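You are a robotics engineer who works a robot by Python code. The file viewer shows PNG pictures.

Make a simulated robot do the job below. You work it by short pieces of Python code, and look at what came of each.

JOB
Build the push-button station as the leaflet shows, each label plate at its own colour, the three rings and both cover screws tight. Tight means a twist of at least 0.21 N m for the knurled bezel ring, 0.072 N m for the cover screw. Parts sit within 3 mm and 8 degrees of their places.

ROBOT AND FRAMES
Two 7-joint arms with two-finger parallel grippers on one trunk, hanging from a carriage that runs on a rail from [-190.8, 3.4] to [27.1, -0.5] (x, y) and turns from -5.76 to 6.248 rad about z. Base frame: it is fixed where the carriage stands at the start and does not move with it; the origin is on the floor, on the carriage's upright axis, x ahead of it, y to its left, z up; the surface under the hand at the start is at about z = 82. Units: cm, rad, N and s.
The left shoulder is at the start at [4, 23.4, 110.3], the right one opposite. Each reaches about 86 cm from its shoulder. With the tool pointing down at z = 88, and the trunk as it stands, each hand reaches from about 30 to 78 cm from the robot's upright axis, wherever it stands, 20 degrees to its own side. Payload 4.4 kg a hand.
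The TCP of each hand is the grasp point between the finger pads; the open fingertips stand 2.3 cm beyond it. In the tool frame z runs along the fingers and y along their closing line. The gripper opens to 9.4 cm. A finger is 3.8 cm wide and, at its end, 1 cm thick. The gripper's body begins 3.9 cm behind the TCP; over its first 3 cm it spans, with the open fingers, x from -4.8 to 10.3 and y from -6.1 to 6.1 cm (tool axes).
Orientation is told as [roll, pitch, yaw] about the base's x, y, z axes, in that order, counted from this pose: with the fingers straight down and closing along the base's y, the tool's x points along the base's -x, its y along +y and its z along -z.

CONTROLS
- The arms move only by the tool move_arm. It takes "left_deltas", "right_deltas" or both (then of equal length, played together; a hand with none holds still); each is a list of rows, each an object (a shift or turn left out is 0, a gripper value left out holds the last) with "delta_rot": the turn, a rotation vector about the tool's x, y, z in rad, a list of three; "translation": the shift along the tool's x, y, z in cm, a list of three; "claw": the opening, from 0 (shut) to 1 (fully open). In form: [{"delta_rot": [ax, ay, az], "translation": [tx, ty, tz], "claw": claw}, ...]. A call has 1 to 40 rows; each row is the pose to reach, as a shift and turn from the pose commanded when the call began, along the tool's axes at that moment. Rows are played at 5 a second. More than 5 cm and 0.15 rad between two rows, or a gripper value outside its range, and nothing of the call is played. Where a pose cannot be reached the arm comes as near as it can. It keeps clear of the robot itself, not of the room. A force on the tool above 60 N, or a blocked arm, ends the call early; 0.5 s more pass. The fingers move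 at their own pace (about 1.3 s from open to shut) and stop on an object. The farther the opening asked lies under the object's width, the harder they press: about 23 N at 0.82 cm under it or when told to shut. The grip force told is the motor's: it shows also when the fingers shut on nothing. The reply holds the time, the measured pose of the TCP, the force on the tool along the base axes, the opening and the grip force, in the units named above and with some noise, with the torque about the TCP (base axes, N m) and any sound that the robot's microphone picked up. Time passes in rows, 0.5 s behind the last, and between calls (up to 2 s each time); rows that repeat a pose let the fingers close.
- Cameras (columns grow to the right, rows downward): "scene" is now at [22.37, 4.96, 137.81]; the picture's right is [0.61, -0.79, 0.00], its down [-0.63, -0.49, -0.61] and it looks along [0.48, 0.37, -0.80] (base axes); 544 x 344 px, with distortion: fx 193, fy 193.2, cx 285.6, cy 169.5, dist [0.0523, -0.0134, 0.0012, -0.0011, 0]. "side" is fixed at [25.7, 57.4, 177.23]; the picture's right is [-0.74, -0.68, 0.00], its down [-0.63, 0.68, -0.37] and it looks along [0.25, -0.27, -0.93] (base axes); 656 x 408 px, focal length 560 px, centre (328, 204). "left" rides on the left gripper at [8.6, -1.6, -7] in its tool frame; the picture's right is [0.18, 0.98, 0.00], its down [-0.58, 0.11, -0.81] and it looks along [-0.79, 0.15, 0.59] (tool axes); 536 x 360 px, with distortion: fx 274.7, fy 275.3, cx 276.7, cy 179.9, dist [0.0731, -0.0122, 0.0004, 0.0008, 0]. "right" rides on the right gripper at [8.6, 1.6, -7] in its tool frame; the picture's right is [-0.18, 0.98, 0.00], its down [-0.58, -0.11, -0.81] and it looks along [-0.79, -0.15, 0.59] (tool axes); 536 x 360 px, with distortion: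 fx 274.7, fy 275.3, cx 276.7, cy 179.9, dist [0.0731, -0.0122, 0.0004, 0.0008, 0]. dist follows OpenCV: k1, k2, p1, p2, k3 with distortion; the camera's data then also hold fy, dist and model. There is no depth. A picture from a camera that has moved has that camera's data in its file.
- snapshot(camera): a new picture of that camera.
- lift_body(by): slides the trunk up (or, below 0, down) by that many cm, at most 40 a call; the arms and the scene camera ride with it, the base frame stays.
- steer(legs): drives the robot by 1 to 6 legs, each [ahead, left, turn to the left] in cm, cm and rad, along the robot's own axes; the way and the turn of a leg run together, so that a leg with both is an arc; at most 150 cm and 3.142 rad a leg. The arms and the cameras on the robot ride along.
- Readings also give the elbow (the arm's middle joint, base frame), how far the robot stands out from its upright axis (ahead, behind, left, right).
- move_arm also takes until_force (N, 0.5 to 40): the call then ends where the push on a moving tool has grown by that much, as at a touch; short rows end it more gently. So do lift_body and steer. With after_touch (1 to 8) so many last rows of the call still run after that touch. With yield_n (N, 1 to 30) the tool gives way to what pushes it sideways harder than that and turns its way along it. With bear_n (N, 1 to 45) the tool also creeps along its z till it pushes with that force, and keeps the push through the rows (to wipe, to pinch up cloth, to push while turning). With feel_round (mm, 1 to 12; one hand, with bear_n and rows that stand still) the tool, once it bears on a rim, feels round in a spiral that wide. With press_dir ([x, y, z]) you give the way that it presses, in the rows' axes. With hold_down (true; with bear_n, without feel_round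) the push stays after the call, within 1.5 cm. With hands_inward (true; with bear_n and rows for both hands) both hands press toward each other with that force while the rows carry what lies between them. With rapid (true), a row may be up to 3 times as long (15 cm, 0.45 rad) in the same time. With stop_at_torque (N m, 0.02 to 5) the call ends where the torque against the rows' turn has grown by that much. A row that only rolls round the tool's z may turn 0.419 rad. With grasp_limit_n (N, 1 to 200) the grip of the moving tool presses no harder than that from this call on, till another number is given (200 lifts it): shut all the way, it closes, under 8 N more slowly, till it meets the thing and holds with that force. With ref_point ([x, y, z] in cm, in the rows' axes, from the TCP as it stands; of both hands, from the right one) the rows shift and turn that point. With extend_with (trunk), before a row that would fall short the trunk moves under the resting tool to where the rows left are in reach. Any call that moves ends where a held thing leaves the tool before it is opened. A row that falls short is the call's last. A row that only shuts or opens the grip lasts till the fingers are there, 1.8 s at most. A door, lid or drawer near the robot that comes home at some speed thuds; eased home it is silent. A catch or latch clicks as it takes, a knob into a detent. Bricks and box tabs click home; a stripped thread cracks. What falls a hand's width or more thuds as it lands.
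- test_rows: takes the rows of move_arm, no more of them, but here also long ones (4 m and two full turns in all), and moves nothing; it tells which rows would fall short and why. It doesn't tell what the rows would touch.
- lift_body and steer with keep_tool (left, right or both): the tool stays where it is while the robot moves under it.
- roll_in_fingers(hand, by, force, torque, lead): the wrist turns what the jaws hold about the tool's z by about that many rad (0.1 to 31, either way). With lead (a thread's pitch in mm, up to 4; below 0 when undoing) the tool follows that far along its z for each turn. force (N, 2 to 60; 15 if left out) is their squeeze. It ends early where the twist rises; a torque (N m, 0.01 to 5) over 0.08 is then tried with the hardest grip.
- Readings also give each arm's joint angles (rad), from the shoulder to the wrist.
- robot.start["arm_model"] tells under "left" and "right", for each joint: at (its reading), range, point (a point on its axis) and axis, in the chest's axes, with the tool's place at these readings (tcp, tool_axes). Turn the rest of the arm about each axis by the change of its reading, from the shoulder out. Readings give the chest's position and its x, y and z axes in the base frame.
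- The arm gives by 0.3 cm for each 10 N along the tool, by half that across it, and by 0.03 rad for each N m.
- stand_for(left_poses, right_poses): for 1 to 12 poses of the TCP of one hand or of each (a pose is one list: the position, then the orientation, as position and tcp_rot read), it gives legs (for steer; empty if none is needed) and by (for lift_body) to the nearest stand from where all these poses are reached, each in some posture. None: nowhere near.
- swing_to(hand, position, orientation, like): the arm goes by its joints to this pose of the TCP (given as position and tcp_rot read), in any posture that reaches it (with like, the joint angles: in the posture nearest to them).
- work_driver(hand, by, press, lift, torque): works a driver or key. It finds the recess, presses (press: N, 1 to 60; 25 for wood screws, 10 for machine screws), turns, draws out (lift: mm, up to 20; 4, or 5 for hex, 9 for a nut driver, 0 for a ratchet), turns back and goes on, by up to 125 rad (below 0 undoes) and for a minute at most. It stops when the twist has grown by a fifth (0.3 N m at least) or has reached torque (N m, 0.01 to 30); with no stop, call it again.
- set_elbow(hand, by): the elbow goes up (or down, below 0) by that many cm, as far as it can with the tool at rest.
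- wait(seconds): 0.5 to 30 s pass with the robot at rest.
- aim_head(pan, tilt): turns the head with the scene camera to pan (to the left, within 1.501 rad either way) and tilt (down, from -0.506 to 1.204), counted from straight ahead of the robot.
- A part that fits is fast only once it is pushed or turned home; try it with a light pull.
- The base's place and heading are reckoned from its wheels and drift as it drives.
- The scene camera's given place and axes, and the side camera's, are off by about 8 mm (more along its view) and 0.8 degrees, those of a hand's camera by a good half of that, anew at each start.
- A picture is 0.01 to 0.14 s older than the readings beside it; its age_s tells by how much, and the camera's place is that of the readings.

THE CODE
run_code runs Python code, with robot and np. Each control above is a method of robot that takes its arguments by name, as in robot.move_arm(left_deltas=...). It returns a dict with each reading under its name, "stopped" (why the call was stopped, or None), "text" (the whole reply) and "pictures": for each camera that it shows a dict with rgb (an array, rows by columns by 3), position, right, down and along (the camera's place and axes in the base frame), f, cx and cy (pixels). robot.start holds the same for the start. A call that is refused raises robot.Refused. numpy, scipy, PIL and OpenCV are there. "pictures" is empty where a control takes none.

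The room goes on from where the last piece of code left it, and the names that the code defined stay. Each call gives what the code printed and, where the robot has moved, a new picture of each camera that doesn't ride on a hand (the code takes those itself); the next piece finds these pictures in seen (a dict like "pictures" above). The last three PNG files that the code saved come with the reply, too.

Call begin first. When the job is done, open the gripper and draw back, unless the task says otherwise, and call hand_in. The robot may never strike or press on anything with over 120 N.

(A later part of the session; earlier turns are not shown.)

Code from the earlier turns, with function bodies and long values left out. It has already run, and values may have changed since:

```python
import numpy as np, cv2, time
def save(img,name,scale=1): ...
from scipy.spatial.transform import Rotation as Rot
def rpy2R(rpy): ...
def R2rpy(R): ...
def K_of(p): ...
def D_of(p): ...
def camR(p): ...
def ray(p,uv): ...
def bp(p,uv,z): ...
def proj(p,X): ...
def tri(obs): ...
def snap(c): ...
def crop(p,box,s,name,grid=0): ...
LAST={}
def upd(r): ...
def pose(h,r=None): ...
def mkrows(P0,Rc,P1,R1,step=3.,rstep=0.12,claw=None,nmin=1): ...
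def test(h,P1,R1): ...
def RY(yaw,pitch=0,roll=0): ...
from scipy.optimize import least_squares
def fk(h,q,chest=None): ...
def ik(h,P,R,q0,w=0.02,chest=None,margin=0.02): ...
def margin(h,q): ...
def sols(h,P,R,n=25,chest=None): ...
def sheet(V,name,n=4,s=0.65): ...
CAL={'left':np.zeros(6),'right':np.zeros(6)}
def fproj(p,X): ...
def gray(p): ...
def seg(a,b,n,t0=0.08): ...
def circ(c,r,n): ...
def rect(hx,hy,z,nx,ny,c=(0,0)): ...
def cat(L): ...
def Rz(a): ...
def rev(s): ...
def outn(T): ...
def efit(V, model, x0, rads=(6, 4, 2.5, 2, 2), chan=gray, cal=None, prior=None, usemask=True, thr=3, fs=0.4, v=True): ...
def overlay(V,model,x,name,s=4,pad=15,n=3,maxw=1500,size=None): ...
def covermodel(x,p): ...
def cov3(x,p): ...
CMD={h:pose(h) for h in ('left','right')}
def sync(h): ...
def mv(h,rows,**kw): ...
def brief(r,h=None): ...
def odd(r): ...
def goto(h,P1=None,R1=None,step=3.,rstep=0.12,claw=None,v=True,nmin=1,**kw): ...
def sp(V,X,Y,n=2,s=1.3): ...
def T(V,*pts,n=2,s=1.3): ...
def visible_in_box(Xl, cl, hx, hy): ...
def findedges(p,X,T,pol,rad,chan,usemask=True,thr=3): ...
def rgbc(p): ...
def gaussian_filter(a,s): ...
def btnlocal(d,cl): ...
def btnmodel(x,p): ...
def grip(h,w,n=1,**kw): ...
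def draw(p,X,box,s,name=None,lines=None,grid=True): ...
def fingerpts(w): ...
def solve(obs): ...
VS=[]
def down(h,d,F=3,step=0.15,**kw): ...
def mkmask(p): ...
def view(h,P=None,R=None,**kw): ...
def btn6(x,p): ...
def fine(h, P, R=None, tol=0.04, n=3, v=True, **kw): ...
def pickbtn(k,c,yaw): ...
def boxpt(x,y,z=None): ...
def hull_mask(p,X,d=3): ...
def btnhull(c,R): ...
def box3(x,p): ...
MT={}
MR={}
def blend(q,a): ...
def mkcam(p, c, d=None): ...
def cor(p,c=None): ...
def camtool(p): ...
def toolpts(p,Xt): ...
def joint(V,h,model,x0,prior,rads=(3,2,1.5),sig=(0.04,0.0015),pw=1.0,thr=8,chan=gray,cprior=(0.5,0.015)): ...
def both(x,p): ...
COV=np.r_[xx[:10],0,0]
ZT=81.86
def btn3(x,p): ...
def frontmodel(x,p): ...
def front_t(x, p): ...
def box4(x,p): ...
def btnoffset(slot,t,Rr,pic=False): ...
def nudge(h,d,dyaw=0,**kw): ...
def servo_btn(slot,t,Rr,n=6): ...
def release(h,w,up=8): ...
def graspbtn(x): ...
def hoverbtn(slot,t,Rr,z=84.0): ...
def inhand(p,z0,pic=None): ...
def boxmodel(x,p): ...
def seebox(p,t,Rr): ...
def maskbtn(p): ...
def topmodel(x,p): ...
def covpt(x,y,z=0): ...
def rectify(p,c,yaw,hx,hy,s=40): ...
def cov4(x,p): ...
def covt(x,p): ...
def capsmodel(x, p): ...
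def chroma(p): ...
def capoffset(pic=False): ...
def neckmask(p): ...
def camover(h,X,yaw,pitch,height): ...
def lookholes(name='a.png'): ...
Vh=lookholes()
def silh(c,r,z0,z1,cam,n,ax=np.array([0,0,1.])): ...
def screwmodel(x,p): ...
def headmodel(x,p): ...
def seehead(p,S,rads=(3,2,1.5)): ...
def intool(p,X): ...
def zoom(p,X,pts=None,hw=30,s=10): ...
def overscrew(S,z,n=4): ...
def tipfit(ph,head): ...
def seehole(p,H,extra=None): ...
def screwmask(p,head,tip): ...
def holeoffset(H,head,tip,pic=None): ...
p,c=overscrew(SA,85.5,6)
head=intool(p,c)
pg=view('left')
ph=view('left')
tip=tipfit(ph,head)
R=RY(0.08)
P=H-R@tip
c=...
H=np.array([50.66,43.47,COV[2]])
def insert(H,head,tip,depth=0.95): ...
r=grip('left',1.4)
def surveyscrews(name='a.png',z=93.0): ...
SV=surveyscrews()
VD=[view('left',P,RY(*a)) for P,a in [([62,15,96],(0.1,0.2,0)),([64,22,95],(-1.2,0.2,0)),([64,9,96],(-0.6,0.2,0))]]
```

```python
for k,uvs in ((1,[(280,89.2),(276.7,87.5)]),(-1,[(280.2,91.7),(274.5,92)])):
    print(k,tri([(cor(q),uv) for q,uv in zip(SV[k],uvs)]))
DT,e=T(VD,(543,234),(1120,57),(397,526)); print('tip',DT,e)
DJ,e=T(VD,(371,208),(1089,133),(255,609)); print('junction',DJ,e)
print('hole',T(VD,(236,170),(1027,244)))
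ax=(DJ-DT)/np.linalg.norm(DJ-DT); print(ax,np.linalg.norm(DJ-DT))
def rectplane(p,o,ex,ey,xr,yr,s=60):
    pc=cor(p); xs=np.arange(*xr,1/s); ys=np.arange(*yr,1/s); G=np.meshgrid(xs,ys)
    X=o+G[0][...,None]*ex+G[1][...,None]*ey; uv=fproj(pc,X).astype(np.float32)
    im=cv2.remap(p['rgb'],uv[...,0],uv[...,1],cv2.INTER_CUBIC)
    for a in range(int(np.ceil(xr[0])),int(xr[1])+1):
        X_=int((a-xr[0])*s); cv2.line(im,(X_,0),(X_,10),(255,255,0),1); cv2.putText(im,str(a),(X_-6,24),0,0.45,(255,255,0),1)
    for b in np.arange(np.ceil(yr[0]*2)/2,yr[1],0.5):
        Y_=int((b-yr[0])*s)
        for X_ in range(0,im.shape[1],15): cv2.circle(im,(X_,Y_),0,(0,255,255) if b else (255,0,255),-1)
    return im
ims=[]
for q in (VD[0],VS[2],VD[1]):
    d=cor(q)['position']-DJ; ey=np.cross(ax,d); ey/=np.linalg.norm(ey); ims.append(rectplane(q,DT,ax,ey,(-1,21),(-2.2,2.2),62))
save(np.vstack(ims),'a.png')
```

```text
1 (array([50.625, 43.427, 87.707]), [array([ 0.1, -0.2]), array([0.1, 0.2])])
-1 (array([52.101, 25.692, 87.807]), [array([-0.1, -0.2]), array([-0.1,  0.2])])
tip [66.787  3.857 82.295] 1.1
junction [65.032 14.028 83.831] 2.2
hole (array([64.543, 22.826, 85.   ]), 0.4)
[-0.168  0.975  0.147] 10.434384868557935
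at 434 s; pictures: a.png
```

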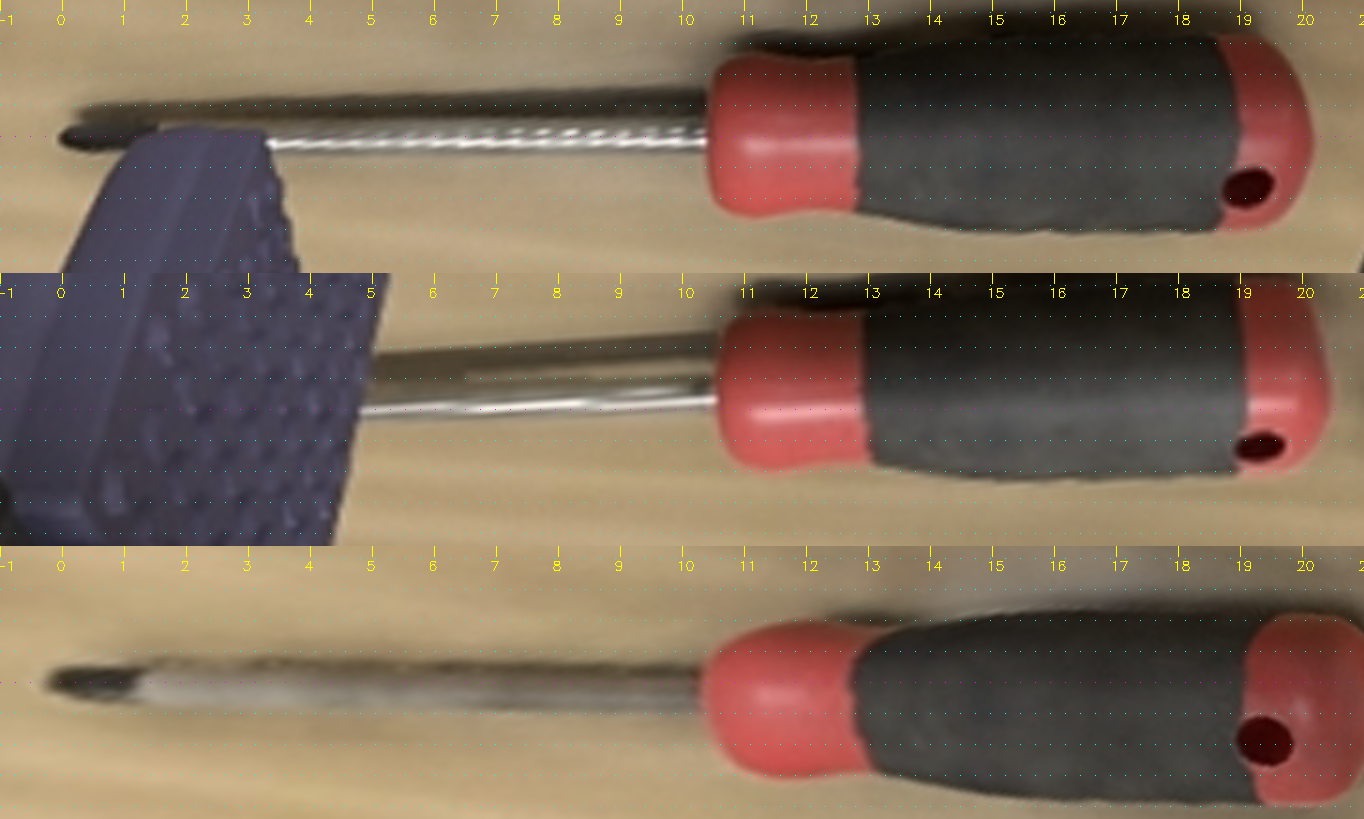

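```python
def drvmodel(x,p):
    tip=np.array(x[:3]); ax=np.array([np.cos(x[3])*np.cos(x[4]),np.sin(x[3])*np.cos(x[4]),np.sin(x[4])]); cam=p['position']
    X,Tt=cat([silh(tip,0.3,1.5,9.5,cam,14,ax),silh(tip,1.27,11.0,12.4,cam,4,ax),silh(tip,1.57,15,18.5,cam,10,ax)])
    d=cam-tip; s=np.cross(ax,d); s/=np.linalg.norm(s)
    X=np.vstack([X,tip,tip]); Tt=np.vstack([Tt,s,s])
    return X,Tt,0,np.ones(len(X),bool)
xd=efit(VD+[VS[0],VS[1],VS[2],VS[3]],drvmodel,[*DT,np.arctan2(0.975,-0.168),0.085],rads=(4,3,2,2),chan=rgbc,thr=5); print(xd)
DRV=xd; dax=np.array([np.cos(xd[3])*np.cos(xd[4]),np.sin(xd[3])*np.cos(xd[4]),np.sin(xd[4])]); print(xd[:3]+8.3*dax,xd[:3]+15*dax,xd[:3]+20.2*dax)
print('socket',tri([(cor(VD[0]),sp(VD,664,300)[1]),(cor(VS[2]),sp(VS,649,458)[1])]))
goto('left',[56,25,102],RY(0),v=False); goto('left',[45,58,108],RY(0.3),v=False)
def pathcheck(h,poses,q0=None):
    q=np.array(LAST[h+'_joint angles']) if q0 is None else q0; P0,Rc=CMD[h]
    for P,R in poses:
        rv=Rot.from_matrix(R@Rc.T).as_rotvec(); worst=0;ey=1e9
        for s in np.linspace(0,1,7)[1:]:
            q,e=ik(h,P0+(np.array(P)-P0)*s,Rot.from_rotvec(rv*s).as_matrix()@Rc,q,w=0.05); worst=max(worst,e); ey=min(ey,fk(h,q)[2][3][1])
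        print(np.round(P,1),'err',round(worst,2),'margin',round(margin(h,q),2),q.round(2),'elbow',fk(h,q)[2][3].round(0),'min y',round(ey)); P0,Rc=np.array(P,float),R
RV=[([54,20,104],RY(0.6,0.1)),([52,24,98],RY(1.5,0.15)),([49,29,98],RY(0.7,0.2)),([48,31,99],RY(0.1,0.3)),([52,33,99],RY(-0.6,0.25)),([52,28,104],RY(1.0,0,0.2)),([54,27,99],RY(2.2,0.1))]
pathcheck('right',RV)
```

```text
n [39, 41, 32, 42, 36, 27, 35] med [0.49, 0.27, 0.64, 0.33, 0.64, 0.63, 0.52]
[66.691  3.847 81.949  1.711  0.024]
[65.532 12.063 82.145] [64.596 18.696 82.304] [63.87  23.844 82.427]
socket (array([63.817, -0.303, 84.504]), [array([-0.7, -0.3]), array([0.5, 0.1])])
[ 54  20 104] err 0.0 margin 0.5 [ 1.87  0.24 -1.59  1.97 -1.18  1.5  -1.52] elbow [ 73.  -7. 121.] min y -25
[52 24 98] err 0.0 margin 0.41 [ 1.73  0.07 -1.62  1.85 -1.32  1.6  -2.36] elbow [ 71.  -0. 116.] min y -5
[49 29 98] err 0.0 margin 0.36 [ 1.74 -0.04 -1.65  1.68 -1.21  1.48 -1.64] elbow [ 69.   3. 117.] min y 1
[48 31 99] err 0.0 margin 0.37 [ 1.76 -0.04 -1.65  1.64 -1.12  1.33 -1.11] elbow [ 69.   3. 117.] min y 3
[52 33 99] err 0.0 margin 0.4 [ 1.85  0.   -1.75  1.64 -1.19  1.15 -0.47] elbow [ 69.   2. 120.] min y 2
[ 52  28 104] err 0.0 margin 0.51 [ 1.8   0.11 -1.54  1.79 -1.26  1.38 -1.95] elbow [ 71.  -2. 119.] min y -2
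[54 27 99] err 1.8 margin 0.02 [ 1.54  0.03 -1.41  1.8  -1.57  1.84 -2.98] elbow [ 71.   1. 110.] min y -1
at 439 s; pictures: scene, side
```

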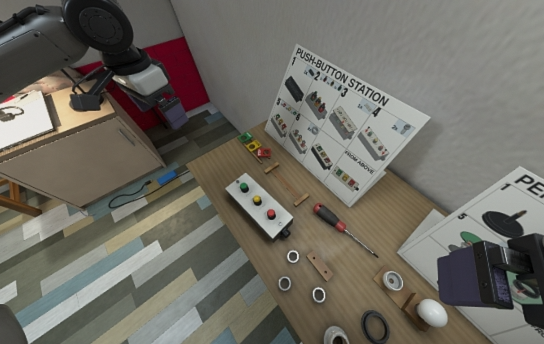

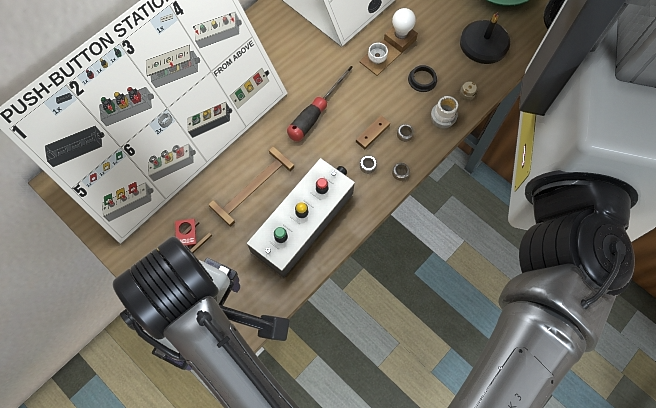

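```python
MT['right']=np.array([8.616,1.641,-7.047]); 
rr=np.array([[-0.18,0.98,0],[-0.58,-0.11,-0.81],[-0.79,-0.15,0.59]]).T; U,_,Vt=np.linalg.svd(rr); MR['right']=U@Vt
VR=[]
for P,R in RV[:6]+[([50,30,99],RY(0.3,0.1,-0.2)),([52,25,96],RY(1.3,0.0))]:
    VR.append(view('right',P,R,step=2.5)); print(LAST['right_elbow'],LAST['right_joint angles'])
MT['right']=np.mean([q['tcp'][1].T@(q['position']-q['tcp'][0]) for q in VR],0); print(MT['right'])
MR['right']=Rot.from_matrix([q['tcp'][1].T@camR(q) for q in VR]).mean().as_matrix()
MT['right']=np.array([8.616,1.641,-7.047])
for q in VR: q.pop('tb',None)
sheet(VR,'a.png',3,0.85)
```

```text
[72.85, -6.72, 121.05] [1.871, 0.248, -1.587, 1.972, -1.182, 1.506, -1.515]
[70.9, -0.01, 115.79] [1.723, 0.072, -1.609, 1.857, -1.326, 1.606, -2.347]
[68.98, 3.42, 116.13] [1.731, -0.04, -1.63, 1.688, -1.22, 1.494, -1.625]
[68.7, 3.3, 116.57] [1.751, -0.033, -1.635, 1.653, -1.131, 1.342, -1.093]
[68.95, 1.85, 120.04] [1.847, 0.005, -1.74, 1.642, -1.189, 1.168, -0.471]
[71.39, -1.77, 118.66] [1.785, 0.115, -1.522, 1.798, -1.276, 1.407, -1.941]
[65.98, 5.39, 119.57] [1.857, -0.122, -1.726, 1.578, -1.131, 1.55, -1.302]
[71.38, -1.12, 116.81] [1.754, 0.091, -1.686, 1.909, -1.429, 1.421, -2.124]
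[ 8.628  1.59  -7.037]
at 459 s; pictures: scene, side, a.png
```

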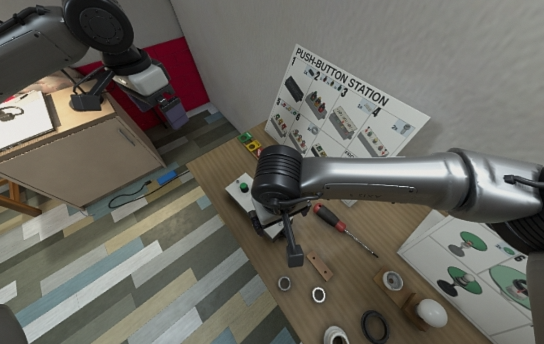

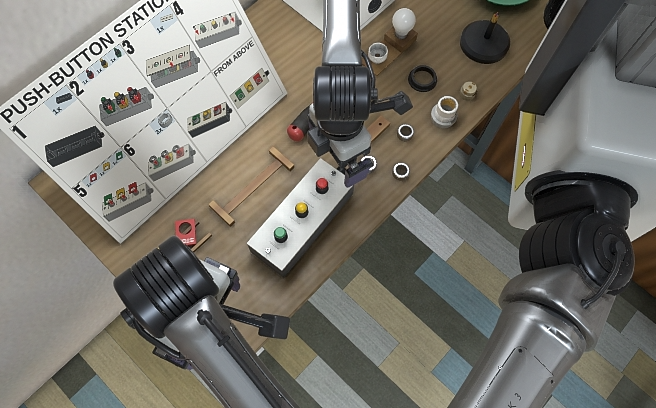

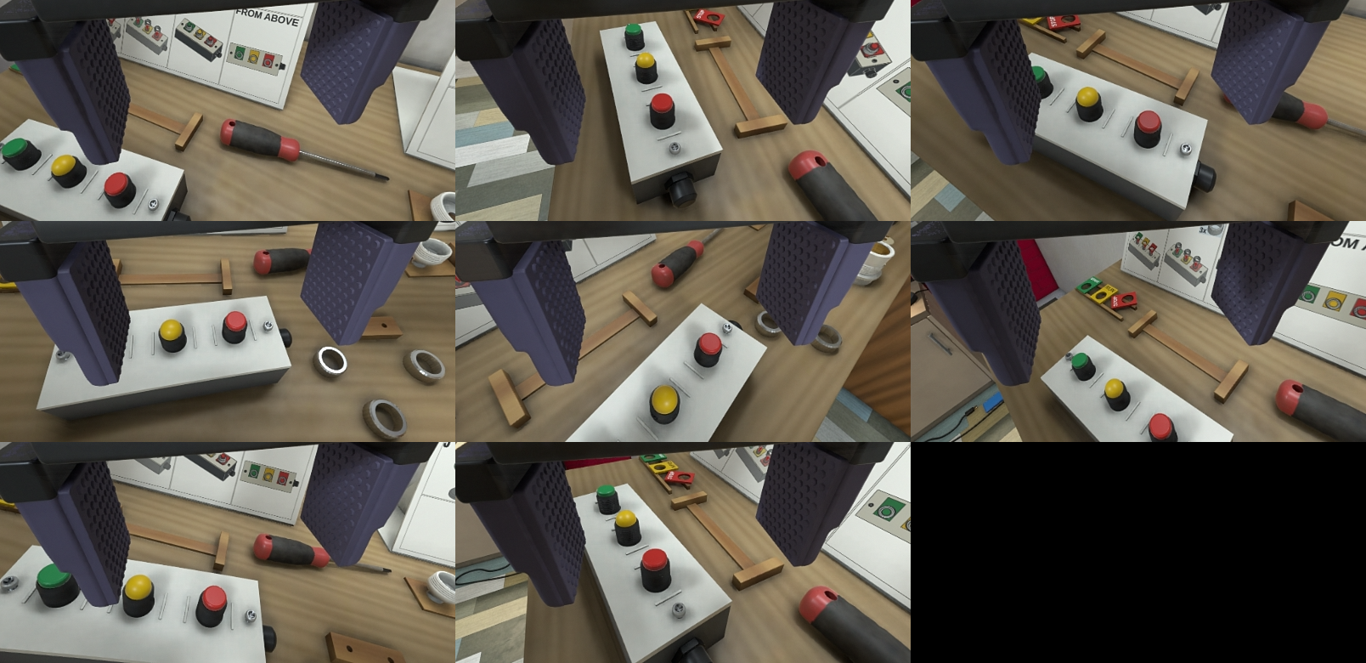

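```python
RC=covpt(0,-5.6); RC[2]=89.55; S1=np.array([52.10,25.69,87.8])
obs=[(RC,a) for a in [(119,184),(662,104),(1149,122),(235,320),(710,344),(1161,421),(214,597),(654,559)]]+[(S1,a) for a in [(153,203),(675,147),(1186,148),(268,325),(728,327),(251,615),(679,608)]]+[(np.array([64.543,22.826,85.0]),a) for a in [(235,125),(820,160),(1297,388)]]
def rs(X,Y,n=3,s=0.85): return int(X//(536*s))+n*int(Y//(260*s)),np.array((535-((X%(536*s)+.5)/s-.5),259-((Y%(260*s)+.5)/s-.5)))
def f(c): return np.concatenate([fproj(mkcam(VR[rs(*a)[0]],c),X)-rs(*a)[1] for X,a in obs]+[c/np.r_[.4,.4,.4,.01,.01,.01]])
s=least_squares(f,np.zeros(6)); print(s.x,np.abs(s.fun).max()); CAL['right']=s.x
def stationmodel(x,p):
    R=Rz(x[2]); c=np.array([x[0],x[1],x[3]]); cl=R.T@(p['position']-c)
    Xo,To=rect(3.81,10.0,0,12,30); vo=np.ones(len(Xo),bool)
    for k in (-1,0,1):
        for zz in np.linspace(0.2,2.7,6):
            tt=(zz-Xo[:,2])/(cl[2]-Xo[:,2]); Q=Xo+tt[:,None]*(cl-Xo); vo&=np.hypot(Q[:,0],Q[:,1]-k*5.6)>1.4
    vo&=((cl-Xo)*outn(To)).sum(1)<0
    Xb,Tb=rect(3.81,10.0,-0.4,12,30); vb=(((cl-Xb)*outn(Tb)).sum(1)>0)&(np.abs(Xb[:,0])>1.5)
    Xn,Tn=cat([silh(np.array([0,k*5.6,0.]),x[4],0.3,1.6,cl,5) for k in (-1,0,1)])
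    X=np.vstack([Xo,Xb,Xn]); Tt=np.vstack([To,Tb,Tn])
    return X@R.T+c,Tt@R.T,np.r_[np.ones(2*len(Xo)),np.zeros(len(Xn))],np.r_[vo,vb,np.ones(len(Xn),bool)]
VLs=Vh+SV[1]+SV[-1]
xs=efit(VLs,stationmodel,[COV[0],COV[1],COV[3],COV[2],1.08],rads=(3,2,1.5),thr=8); print('left says',xs)
xx,cl=joint(VR,'right',stationmodel,xs,np.array([.05,.05,.003,.05,.02]),rads=(3,2,1.5)); CAL['right']=cl
overlay(VR[:6],stationmodel,xx,'a.png',n=3,maxw=1200)
```

```text
[-0.295  0.144  0.601 -0.013  0.006  0.015] 4.417753667815816
n [16, 9, 41, 97, 56, 97] med [0.34, 1.28, 0.61, 0.15, 0.25, 0.3]
left says [51.357 34.551  0.083 87.033  1.088]
med [0.16, 0.15, 0.14, 0.12, 0.09, 0.14, 0.16, 0.13]
x [51.333 34.632  0.084 87.051  1.101] 
cal [-0.532  0.351  0.964 -0.012 -0.002  0.006] +- [0.049 0.069 0.068 0.002 0.003 0.002] 
view rms [0.033 0.013 0.017 0.    0.001 0.   ]
at 459 s; pictures: a.png
```

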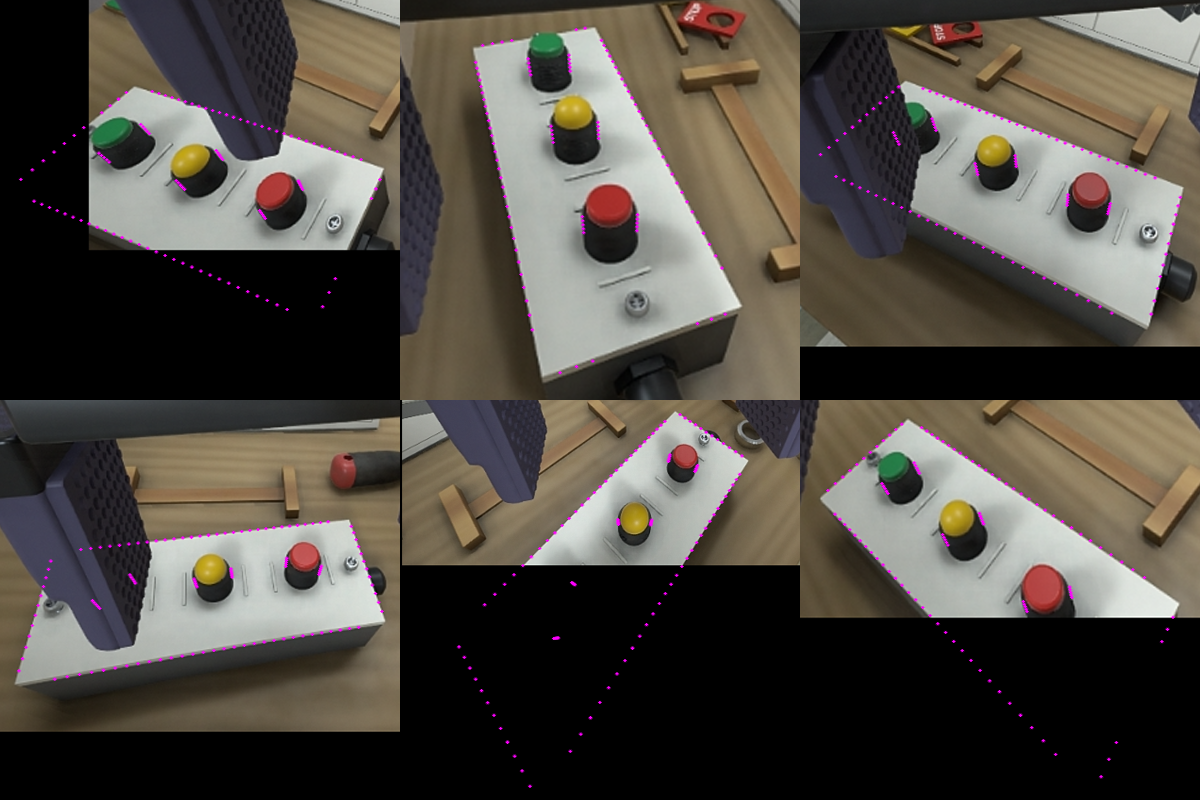

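```python
def stationmodel(x,p):
    R=Rz(x[2]); c=np.array([x[0],x[1],x[3]]); cl=R.T@(p['position']-c)
    Xo,To=rect(3.81,10.0,0,14,30); vo=np.ones(len(Xo),bool)
    for k in (-1,0,1):
        for zz in np.linspace(0.2,2.7,6):
            tt=(zz-Xo[:,2])/(cl[2]-Xo[:,2]); Q=Xo+tt[:,None]*(cl-Xo); vo&=np.hypot(Q[:,0],Q[:,1]-k*5.6)>1.4
    near=((cl-Xo)*outn(To)).sum(1)>0
    vo&=~near
    Xb,Tb=rect(3.8,10.0,-5.03,14,30); vb=(((cl-Xb)*outn(Tb)).sum(1)>2)&(np.abs(Xb[:,0])>1.8)&False
    Xn,Tn=cat([silh(np.array([0,k*5.6,0.]),x[4],0.3,1.6,cl,6) for k in (-1,0,1)]+[circ([0,k*5.6,0],x[4],16) for k in (-1,0,1)])
    vn=np.r_[np.ones(36,bool),((cl-Xn[36:])*outn(Tn[36:])).sum(1)>2]
    X=np.vstack([Xo,Xn]); Tt=np.vstack([To,Tn])
    return X@R.T+c,Tt@R.T,np.r_[np.ones(len(Xo)),np.zeros(len(Xn))],np.r_[vo,vn]
xs=efit(VLs,stationmodel,[COV[0],COV[1],COV[3],COV[2],1.08],rads=(3,2,1.5),thr=8); print('left says',xs)
xx,cl=joint(VR,'right',stationmodel,xs,np.array([.05,.05,.003,.05,.02]),rads=(3,2,1.5)); CAL['right']=cl
print(MT['right']+cl[:3])
for q in VR: q['mask']=mkmask(q)
draw(VR[1],toolpts(VR[1],fingerpts(9.37)),(60,50,480,270),3.2,'a.png')
# driver: manual silhouette points
pts=[(cor(VR[0]),rs(389,179)[1]),(cor(VR[6]),rs(392,571)[1]),sp(VD,543,234),sp(VD,1120,57),sp(VD,397,526)]; print('tip',tri(pts))
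```

```text
n [18, 7, 55, 120, 57, 123] med [0.3, 1.2, 0.52, 0.17, 0.42, 0.45]
left says [51.354 34.552  0.083 87.001  1.097]
med [0.14, 0.12, 0.16, 0.12, 0.17, 0.06, 0.17, 0.19]
x [51.379 34.602  0.084 87.016  1.117] 
cal [-0.646  0.261  0.964 -0.01   0.     0.007] +- [0.052 0.063 0.065 0.002 0.003 0.002] 
view rms [0.036 0.015 0.017 0.    0.001 0.   ]
[ 7.97   1.902 -6.083]
tip (array([66.734,  3.94 , 82.46 ]), [array([-0.2,  0.2]), array([ 0.4, -0.7]), array([1.5, 0.9]), array([-0.6,  0.3]), array([-0.3,  0.8])])
at 459 s; pictures: a.png
```

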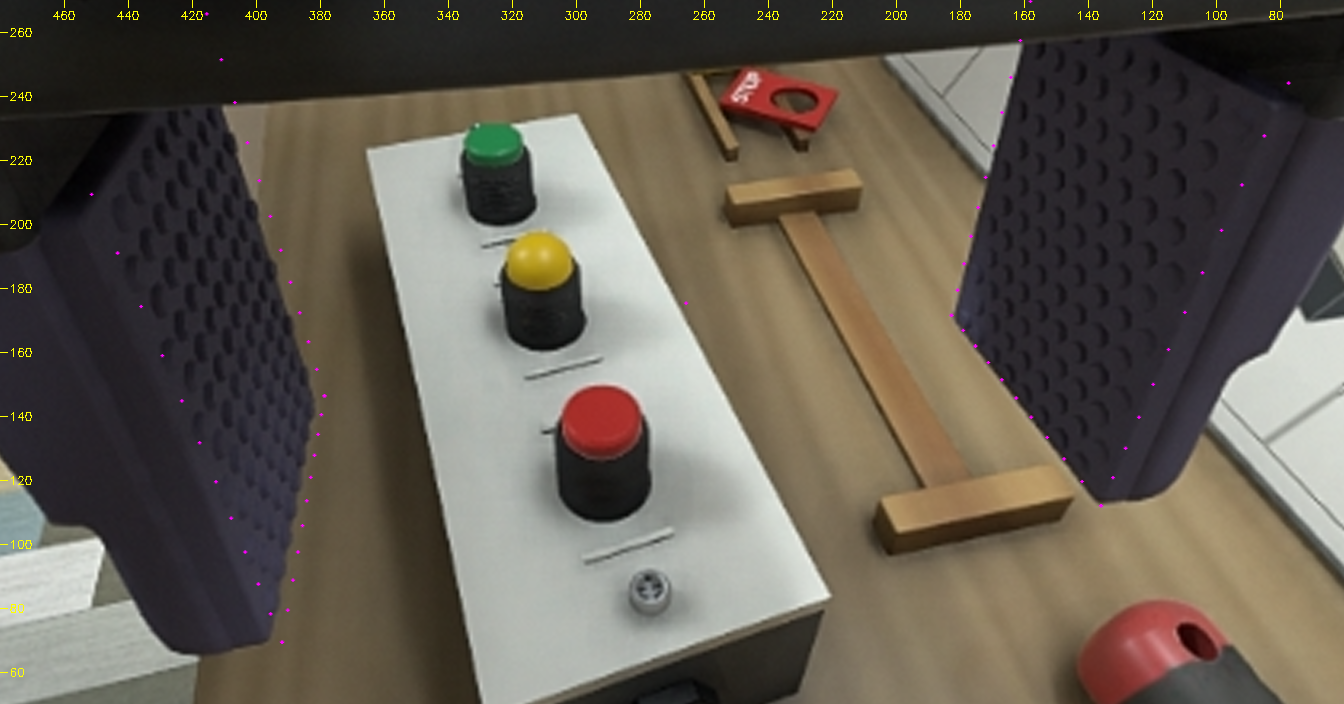

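```python
DT=np.array([66.73,3.94,82.4]); dax=np.array([np.cos(1.711),np.sin(1.711),0.075]); dax/=np.linalg.norm(dax)
Rp=RY(1.711,-0.075); Gp=DT+8.0*dax; Pp=Gp-Rp@[0,0,1.6]; print(Gp,Pp)
print('bulb',tri([(seen['side'],(403,20)),(seen['scene'],(432,313))]))
for HO,ph_ in [([57,30,102],1.5),([57,28,102],1.2),([58,30,104],1.8)]:
    print('--',HO,ph_)
    pathcheck('right',[(Pp+[0,0,12],Rp),(Pp,Rp),(Pp+[-3,2,16],Rp),((np.array(HO)+Pp+[-3,2,16])/2+[0,0,2],RY(ph_,-0.8)),(HO,RY(ph_,-np.pi/2))])
```

```text
[65.615 11.839 82.998] [65.632 11.721 84.594]
bulb (array([64.991, -8.058, 86.806]), [array([2.6, 2.7]), array([ 2.3, -2.8])])
-- [57, 30, 102] 1.5
[65.6 11.7 96.6] err 0.0 margin 0.15 [ 1.74  0.63 -1.7   2.13 -1.48  1.41 -2.85] elbow [ 76. -20. 115.] min y -20
[65.6 11.7 84.6] err 0.0 margin 0.18 [ 1.55  0.61 -1.84  2.09 -1.75  1.27 -2.83] elbow [ 77. -19. 109.] min y -20
[ 62.6  13.7 100.6] err 0.0 margin 0.23 [ 1.8   0.55 -1.63  2.12 -1.4   1.45 -2.77] elbow [ 76. -17. 118.] min y -19
[ 59.8  21.9 103.3] err 0.0 margin 0.24 [ 1.63  0.55 -1.49  2.27 -2.05  1.05 -2.26] elbow [ 77. -17. 113.] min y -18
[ 57  30 102] err 0.0 margin 0.02 [ 0.62  0.16 -0.87  2.2  -2.84  0.84 -2.78] elbow [ 61. -11.  81.] min y -17
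-- [57, 28, 102] 1.2
[65.6 11.7 96.6] err 0.0 margin 0.15 [ 1.74  0.63 -1.7   2.13 -1.48  1.41 -2.85] elbow [ 76. -20. 115.] min y -20
[65.6 11.7 84.6] err 0.0 margin 0.18 [ 1.55  0.61 -1.84  2.09 -1.75  1.27 -2.83] elbow [ 77. -19. 109.] min y -20
[ 62.6  13.7 100.6] err 0.0 margin 0.23 [ 1.8   0.55 -1.63  2.12 -1.4   1.45 -2.77] elbow [ 76. -17. 118.] min y -19
[ 59.8  20.9 103.3] err 0.0 margin 0.18 [ 1.68  0.5  -1.53  2.33 -2.19  1.27 -1.87] elbow [ 76. -15. 114.] min y -18
[ 57  28 102] err 4.29 margin 0.02 [ 0.44  0.02 -0.67  2.27 -2.84  1.02 -2.98] elbow [54. -9. 77.] min y -14
-- [58, 30, 104] 1.8
[65.6 11.7 96.6] err 0.0 margin 0.15 [ 1.74  0.63 -1.7   2.13 -1.48  1.41 -2.85] elbow [ 76. -20. 115.] min y -20
[65.6 11.7 84.6] err 0.0 margin 0.18 [ 1.55  0.61 -1.84  2.09 -1.75  1.27 -2.83] elbow [ 77. -19. 109.] min y -20
[ 62.6  13.7 100.6] err 0.0 margin 0.23 [ 1.8   0.55 -1.63  2.12 -1.4   1.45 -2.77] elbow [ 76. -17. 118.] min y -19
[ 60.3  21.9 104.3] err 0.0 margin 0.25 [ 1.61  0.6  -1.45  2.18 -1.73  0.91 -2.75] elbow [ 77. -19. 112.] min y -19
[ 58  30 104] err 0.0 margin 0.35 [ 1.05  0.43 -1.18  2.1  -2.51  0.42 -2.59] elbow [ 73. -15.  94.] min y -19
at 459 s; pictures: none, as the robot has not moved
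```

```python
print('leaflet2 corner',bp(*sp(VD,391,464),ZT),bp(*sp(VD,573,178),ZT))
def clear(pts):
    # smallest clearance of upper arm, elbow, forearm, wrist to leaflets, wall, panel, table parts
    C=[(pts[1]+(pts[3]-pts[1])*s,6.0) for s in (.3,.6)]+[(pts[3],7.5)]+[(pts[3]+(pts[5]-pts[3])*s,5.5) for s in (.3,.6)]+[(pts[5],6.5)]
    a=np.array([72.5,82.]);b=np.array([85.,109.5]); out=[]
    for c,r in C:
        xz=c[[0,2]]; t=np.clip((xz-a)@(b-a)/((b-a)@(b-a)),0,1); dl=np.linalg.norm(xz-a-t*(b-a))
        out.append([dl-r,95-c[0]-r,c[1]+44-r,(c[2]-92-r) if c[0]>35 else 50])
    return np.min(out,0)
def pathcheck(h,poses,q0=None,dz=0,start=None):
    q=np.array(LAST[h+'_joint angles']) if q0 is None else q0; P0,Rc=start or CMD[h]
    ch=(np.array(LAST['chest position'])+[0,0,dz],np.array(LAST['chest axes']).T)
    for P,R in poses:
        rv=Rot.from_matrix(R@Rc.T).as_rotvec(); worst=0;cl=np.full(4,99.)
        for s in np.linspace(0,1,7)[1:]:
            q,e=ik(h,P0+(np.array(P)-P0)*s,Rot.from_rotvec(rv*s).as_matrix()@Rc,q,w=0.05,chest=ch); worst=max(worst,e); cl=np.minimum(cl,clear(fk(h,q,ch)[2]))
        print(np.round(P,1),'err',round(worst,2),'margin',round(margin(h,q),2),q.round(2),'elbow',fk(h,q,ch)[2][3].round(0),'clear',cl.round(0)); P0,Rc=np.array(P,float),R
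HO=np.array([57,20,100.]); Rh=RY(1.711,-0.75)
hax=-Rh[:,0]; hs=lambda s: HO+Rh@[0,0,1.6]+hax*(s-8.0)
# left tool: z along -hax, closing axis parallel to the right's
zl=-hax; yl=-Rh[:,1]; RL=np.array([np.cross(yl,zl),yl,zl]).T; print(R2rpy(RL),RL[:,0],hs(17))
for dz in (8,14):
    print('dz',dz)
    pathcheck('right',[(Pp+[0,0,12],Rp),(Pp,Rp),(Pp+[-3,2,14],Rp),(HO,Rh)],dz=dz)
    pathcheck('left',[(hs(30),RL),(hs(17),RL),([52,30,112],RY(-1.0)),([52.1,25.7,105],RY(0)),([50.6,43.4,105],RY(0))],dz=dz)
```

```text
leaflet2 corner [71.881  1.416 81.86 ] [71.69   1.368 81.86 ]
[-0.    -0.821 -1.431] [-0.095  0.675 -0.732] [ 55.927  27.601 104.964]
dz 8
[65.6 11.7 96.6] err 0.0 margin 0.18 [ 1.68  0.6  -1.87  2.11 -1.64  1.25 -2.83] elbow [ 77. -19. 121.] clear [ 7. 11. 17. 14.]
[65.6 11.7 84.6] err 0.0 margin 0.2 [ 1.47  0.55 -1.99  2.   -1.88  1.11 -2.81] elbow [ 76. -17. 114.] clear [ 2. 11. 18.  2.]
[62.6 13.7 98.6] err 0.0 margin 0.27 [ 1.7   0.53 -1.83  2.13 -1.61  1.28 -2.73] elbow [ 77. -16. 122.] clear [ 3. 11. 19.  5.]
[ 57.  20. 100.] err 0.0 margin 0.21 [ 1.46  0.58 -1.67  2.3  -2.21  0.9  -2.43] elbow [ 77. -18. 114.] clear [ 2. 11. 18. 13.]
[ 54.6  37.  113.8] err 0.0 margin 0.51 [ 1.61  0.97 -1.43  1.89  2.35 -1.29 -1.06] elbow [ 22.  59. 120.] clear [29. 36. 71. 25.]
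[ 55.9  27.6 105. ] err 0.0 margin 0.47 [ 1.49  0.83 -1.54  2.04  2.14 -1.   -0.93] elbow [ 27.  58. 116.] clear [24. 34. 71. 18.]
[ 52  30 112] err 0.0 margin 0.34 [ 1.99  0.68 -1.74  2.18  1.89 -1.47 -0.07] elbow [ 30.  54. 130.] clear [26. 35. 68. 20.]
[ 52.1  25.7 105. ] err 0.0 margin 0.27 [ 1.95  0.55 -1.89  2.24  1.76 -1.29  1.09] elbow [ 35.  52. 130.] clear [28. 36. 63. 23.]
[ 50.6  43.4 105. ] err 0.0 margin 0.43 [ 1.97  0.94 -1.98  2.09  1.73 -1.39  0.56] elbow [ 22.  58. 127.] clear [29. 37. 66. 23.]
dz 14
[65.6 11.7 96.6] err 0.0 margin 0.2 [ 1.62  0.57 -1.99  2.07 -1.75  1.14 -2.8 ] elbow [ 77. -18. 125.] clear [10. 11. 19. 14.]
[65.6 11.7 84.6] err 0.0 margin 0.21 [ 1.41  0.5  -2.08  1.89 -1.96  1.   -2.79] elbow [ 76. -16. 117.] clear [ 4. 11. 19.  2.]
[62.6 13.7 98.6] err 0.0 margin 0.29 [ 1.64  0.49 -1.95  2.1  -1.73  1.18 -2.71] elbow [ 77. -15. 126.] clear [ 5. 11. 20.  5.]
[ 57.  20. 100.] err 0.0 margin 0.27 [ 1.36  0.57 -1.76  2.25 -2.38  0.83 -2.41] elbow [ 76. -18. 117.] clear [ 4. 11. 18. 13.]
[ 54.6  37.  113.8] err 0.0 margin 0.58 [ 1.52  0.98 -1.49  1.91  2.29 -1.21 -1.14] elbow [ 22.  59. 123.] clear [29. 36. 71. 26.]
[ 55.9  27.6 105. ] err 0.0 margin 0.5 [ 1.4   0.82 -1.61  2.01  2.07 -0.93 -1.01] elbow [ 27.  57. 120.] clear [24. 34. 70. 18.]
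[ 52  30 112] err 0.0 margin 0.3 [ 1.89  0.68 -1.81  2.22  1.75 -1.39 -0.03] elbow [ 31.  55. 133.] clear [26. 35. 68. 20.]
[ 52.1  25.7 105. ] err 0.0 margin 0.27 [ 1.79  0.54 -1.91  2.24  1.58 -1.28  1.14] elbow [ 36.  53. 131.] clear [28. 36. 63. 23.]
[ 50.6  43.4 105. ] err 0.0 margin 0.43 [ 1.83  0.94 -1.99  2.08  1.6  -1.32  0.59] elbow [ 23.  58. 129.] clear [29. 37. 66. 23.]
at 459 s; pictures: none, as the robot has not moved
```

```python
r=upd(robot.lift_body(by=12)); sync('left'); sync('right'); print(r['chest position'],r['right_position'],r['right_elbow'])
def clr(h): 
    c=clear(fk(h,LAST[h+'_joint angles'])[2]); print(h,'q',LAST[h+'_joint angles'],'elbow',LAST[h+'_elbow'],'clear',c.round(0)); return c
goto('right',[60,17,102],RY(1.6,0),v=False,claw=3.6/9.4); clr('right')
r=upd(robot.set_elbow(hand='right',by=6)); brief(r,'right'); sync('right'); clr('right')
goto('right',Pp+[0,0,10],Rp,v=False,step=2); clr('right')
p=view('right')
draw(p,[DT+dax*s for s in range(0,21)],(120,0,420,250),3.5,'a.png');
```

```text
[23.93, -0.53, 122.25] [51.83, 25.01, 107.95] [71.41, -0.94, 128.78]
right q [1.679, 0.387, -1.81, 2.065, -1.576, 1.344, -2.56] elbow [75.73, -10.79, 125.67] clear [11. 12. 21. 20.]
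right [59.99, 16.87, 102.06] [0.001, -0.005, 1.597] F [-0.2, 0.6, 0.0] T [-0.01, 0.01, 0.01] w 3.61 g 0.1
right q [1.864, 0.326, -2.009, 2.063, -1.475, 1.141, -2.567] elbow [74.33, -9.6, 131.67] clear [17. 13. 22. 20.]
right q [1.756, 0.506, -2.145, 2.063, -1.681, 1.002, -2.798] elbow [76.06, -16.08, 126.71] clear [11. 11. 20. 12.]
at 465 s; pictures: scene, side, a.png
```

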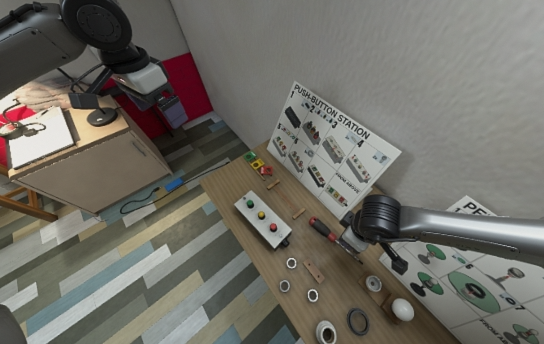

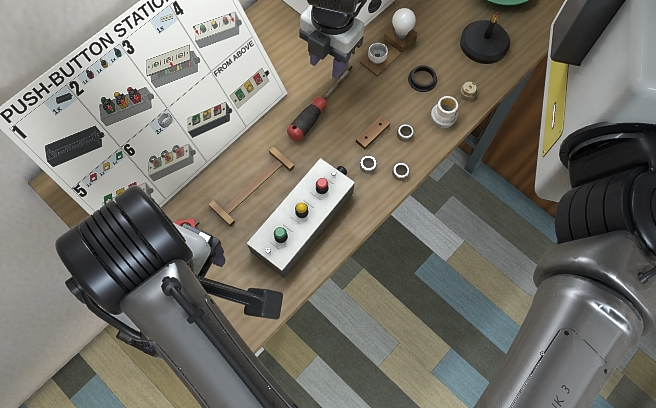

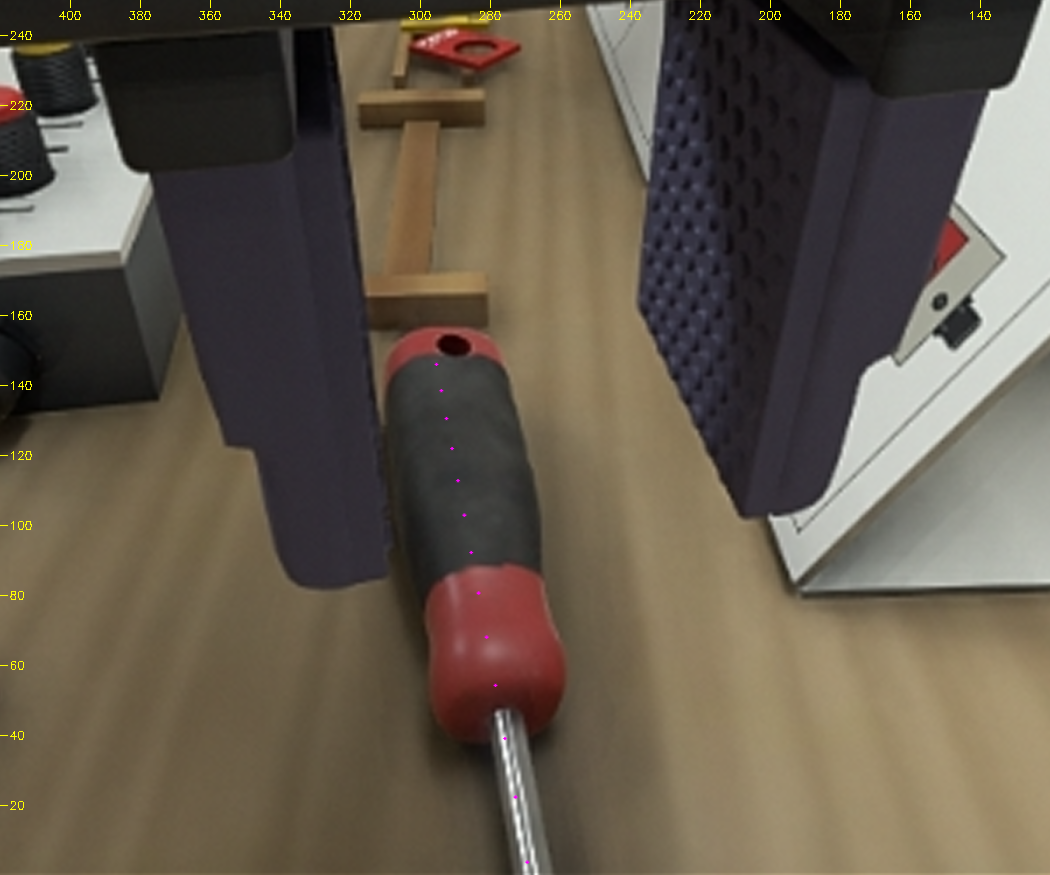

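```python
Rp=RY(1.70,-0.075); Pp=np.array([65.74,11.62,84.65])
r=goto('right',Pp+[0,0,3],Rp,step=1.2,until_force=4,claw=2.4/9.4); clr('right')
r=goto('right',Pp,Rp,step=0.3,until_force=3); fine('right',Pp,Rp,n=1)
p0=view('right')
r=grip('right',0); brief(r,'right'); DPICK=cor(view('right'))['tb']
nudge('right',[0,0,1],step=0.3); nudge('right',[0,0,4],step=1); p1=view('right'); brief(LAST,'right'); clr('right')
save(np.hstack([draw(q,None,(180,0,380,250),3) for q in (p0,p1)]),'a.png')
```

```text
right [65.86, 11.8, 87.54] [0.002, -0.07, 1.708] F [-0.4, -0.4, -0.1] T [-0.03, 0.01, -0.05] w 2.42 g 0.0
right q [1.618, 0.471, -2.194, 1.977, -1.82, 0.941, -2.758] elbow [76.72, -14.28, 122.03] clear [ 7. 11. 20.  5.]
right [65.79, 11.61, 84.59] [0.001, -0.07, 1.7] F [-0.6, 0.5, -1.0] T [0.02, -0.01, 0.0] w 2.42 g 0.1
right [65.75, 11.7, 84.79] [0.0, -0.08, 1.698] F [0.0, 0.9, -0.5] T [-0.03, 0.0, -0.01] w 2.42 g 0.1
right [65.72, 11.7, 84.78] [0.0, -0.08, 1.698] F [0.2, -0.1, -0.5] T [-0.02, 0.04, -0.01] w 0.52 g 23.2
right [65.67, 11.76, 89.58] [-0.001, -0.08, 1.7] F [0.3, -0.2, 0.1] T [-0.03, 0.0, 0.01] w 0.52 g 22.9
right q [1.644, 0.489, -2.178, 2.011, -1.808, 0.951, -2.745] elbow [76.47, -15.25, 123.14] clear [ 9. 11. 20.  7.]
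at 476 s; pictures: scene, side, a.png
```

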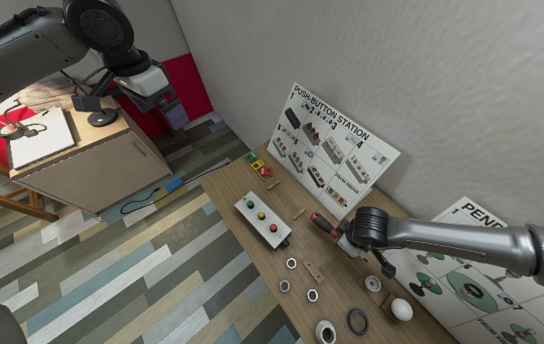

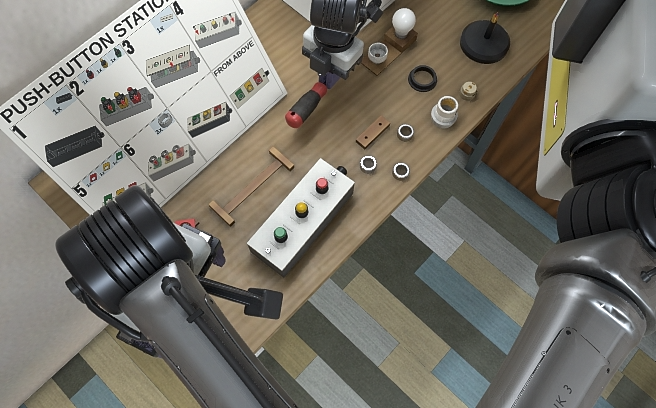

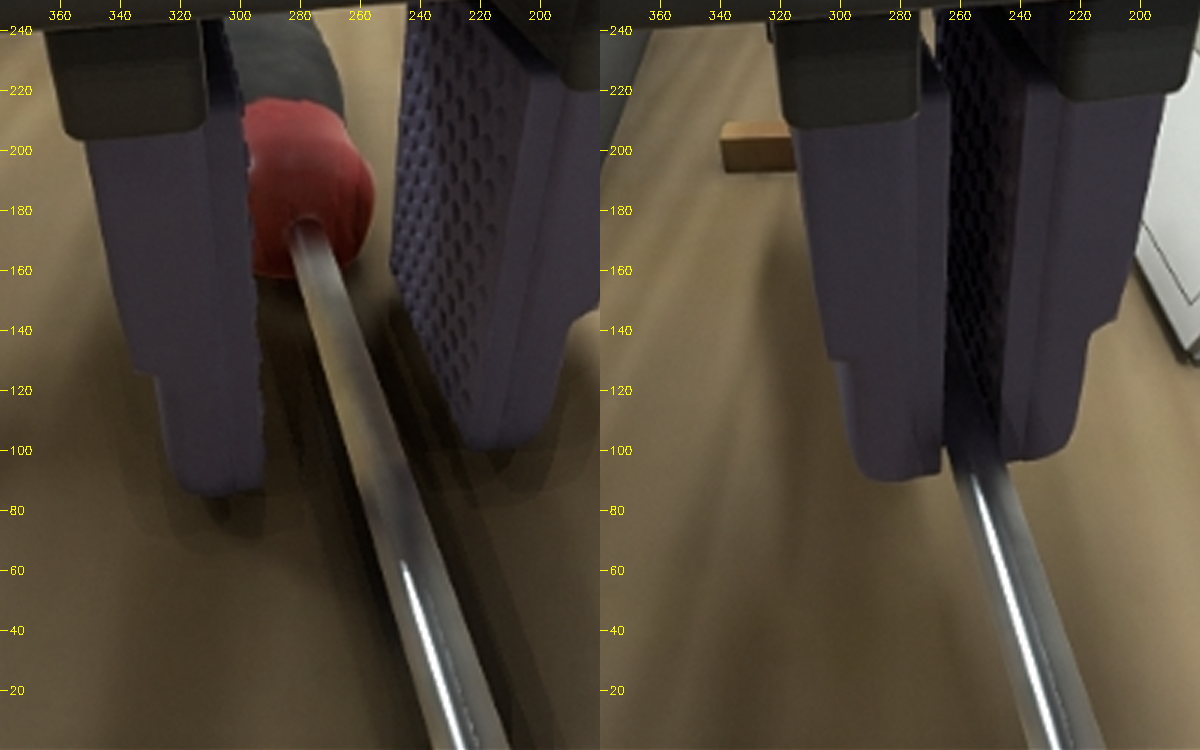

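```python
goto('right',Pp+[-3,2,14],Rp,step=1.5,v=False); clr('right')
Rh=RY(1.70,-0.75)
goto('right',(HO+Pp+[-3,2,14])/2,RY(1.70,-0.4),step=1.2,rstep=0.06,v=False); clr('right')
goto('right',HO,Rh,step=1.2,rstep=0.06); clr('right')
pr_=view('right'); Pr,Rr_=cor(pr_)['tb']
hax=-Rr_[:,0]; O8=Pr+Rr_@[0,0,1.75]; hs=lambda s: O8+hax*(s-7.8)
zl=-hax; yl=-Rr_[:,1]; RL=np.array([np.cross(yl,zl),yl,zl]).T
goto('left',hs(30)+[0,4,4],RL,v=False,claw=6/9.4); clr('left')
pa=view('left',hs(27),RL)
Rs=Rot.from_rotvec(zl*1.2).as_matrix()@RL
pb=view('left',hs(27),Rs); clr('left')
save(np.hstack([draw(q,[hs(s) for s in range(0,21)],(160,0,400,240),2.8) for q in (pa,pb)]),'a.png')
```

```text
right q [1.81, 0.459, -2.075, 2.122, -1.627, 1.051, -2.693] elbow [75.57, -14.21, 128.93] clear [14. 12. 21. 16.]
right q [1.749, 0.503, -2.012, 2.211, -1.909, 0.852, -2.501] elbow [76.27, -15.56, 126.58] clear [12. 11. 20. 16.]
right [57.03, 19.97, 100.11] [0.005, -0.751, 1.703] F [0.1, -0.8, -2.0] T [-0.05, 0.02, -0.01] w 0.52 g 22.9
right q [1.546, 0.545, -1.881, 2.271, -2.361, 0.754, -2.271] elbow [76.51, -17.03, 119.71] clear [ 6. 11. 20. 13.]
left q [1.627, 0.983, -1.45, 1.784, 2.377, -1.381, -1.164] elbow [21.65, 58.83, 124.01] clear [31. 35. 71. 30.]
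left q [1.361, 0.925, -1.292, 1.93, 2.182, -1.262, -2.232] elbow [23.23, 58.4, 118.41] clear [28. 35. 71. 24.]
at 490 s; pictures: scene, side, a.png
```

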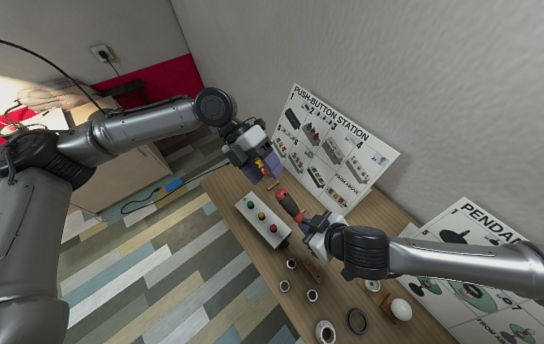

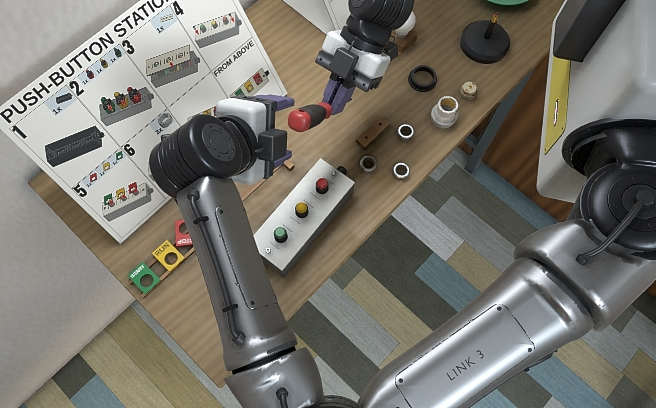

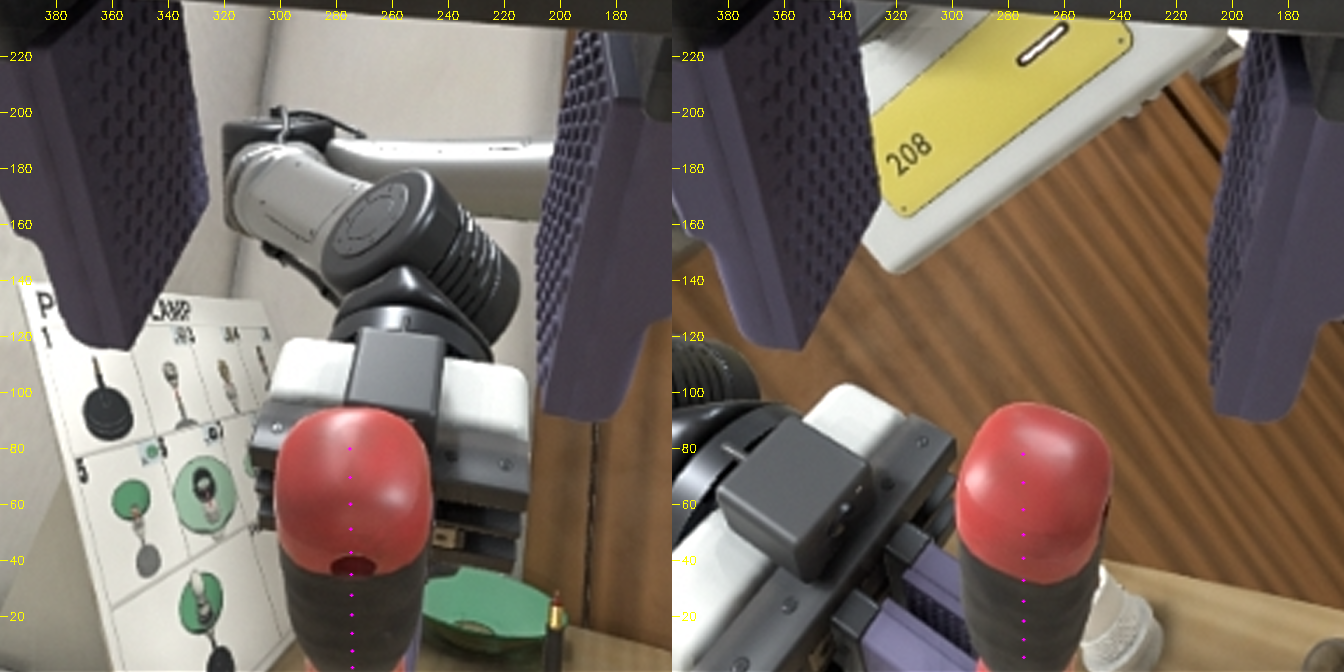

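```python
VH=[view('left',hs(21.5),Rot.from_rotvec(zl*a).as_matrix()@RL) for a in (1.5,0.0,-1.5)]
ims=[]
for q in VH:
    d=cor(q)['position']-hs(15); ey=np.cross(hax,d); ey/=np.linalg.norm(ey); ims.append(rectplane(q,hs(0),hax,ey,(6,22),(-2.2,2.2),70))
    print('ey in RL frame',RL.T@ey)
save(np.vstack(ims),'a.png')
```

```text
ey in RL frame [ 0.972 -0.237 -0.   ]
ey in RL frame [-0.188 -0.982 -0.   ]
ey in RL frame [-0.994  0.11   0.   ]
at 499 s; pictures: scene, side, a.png
```

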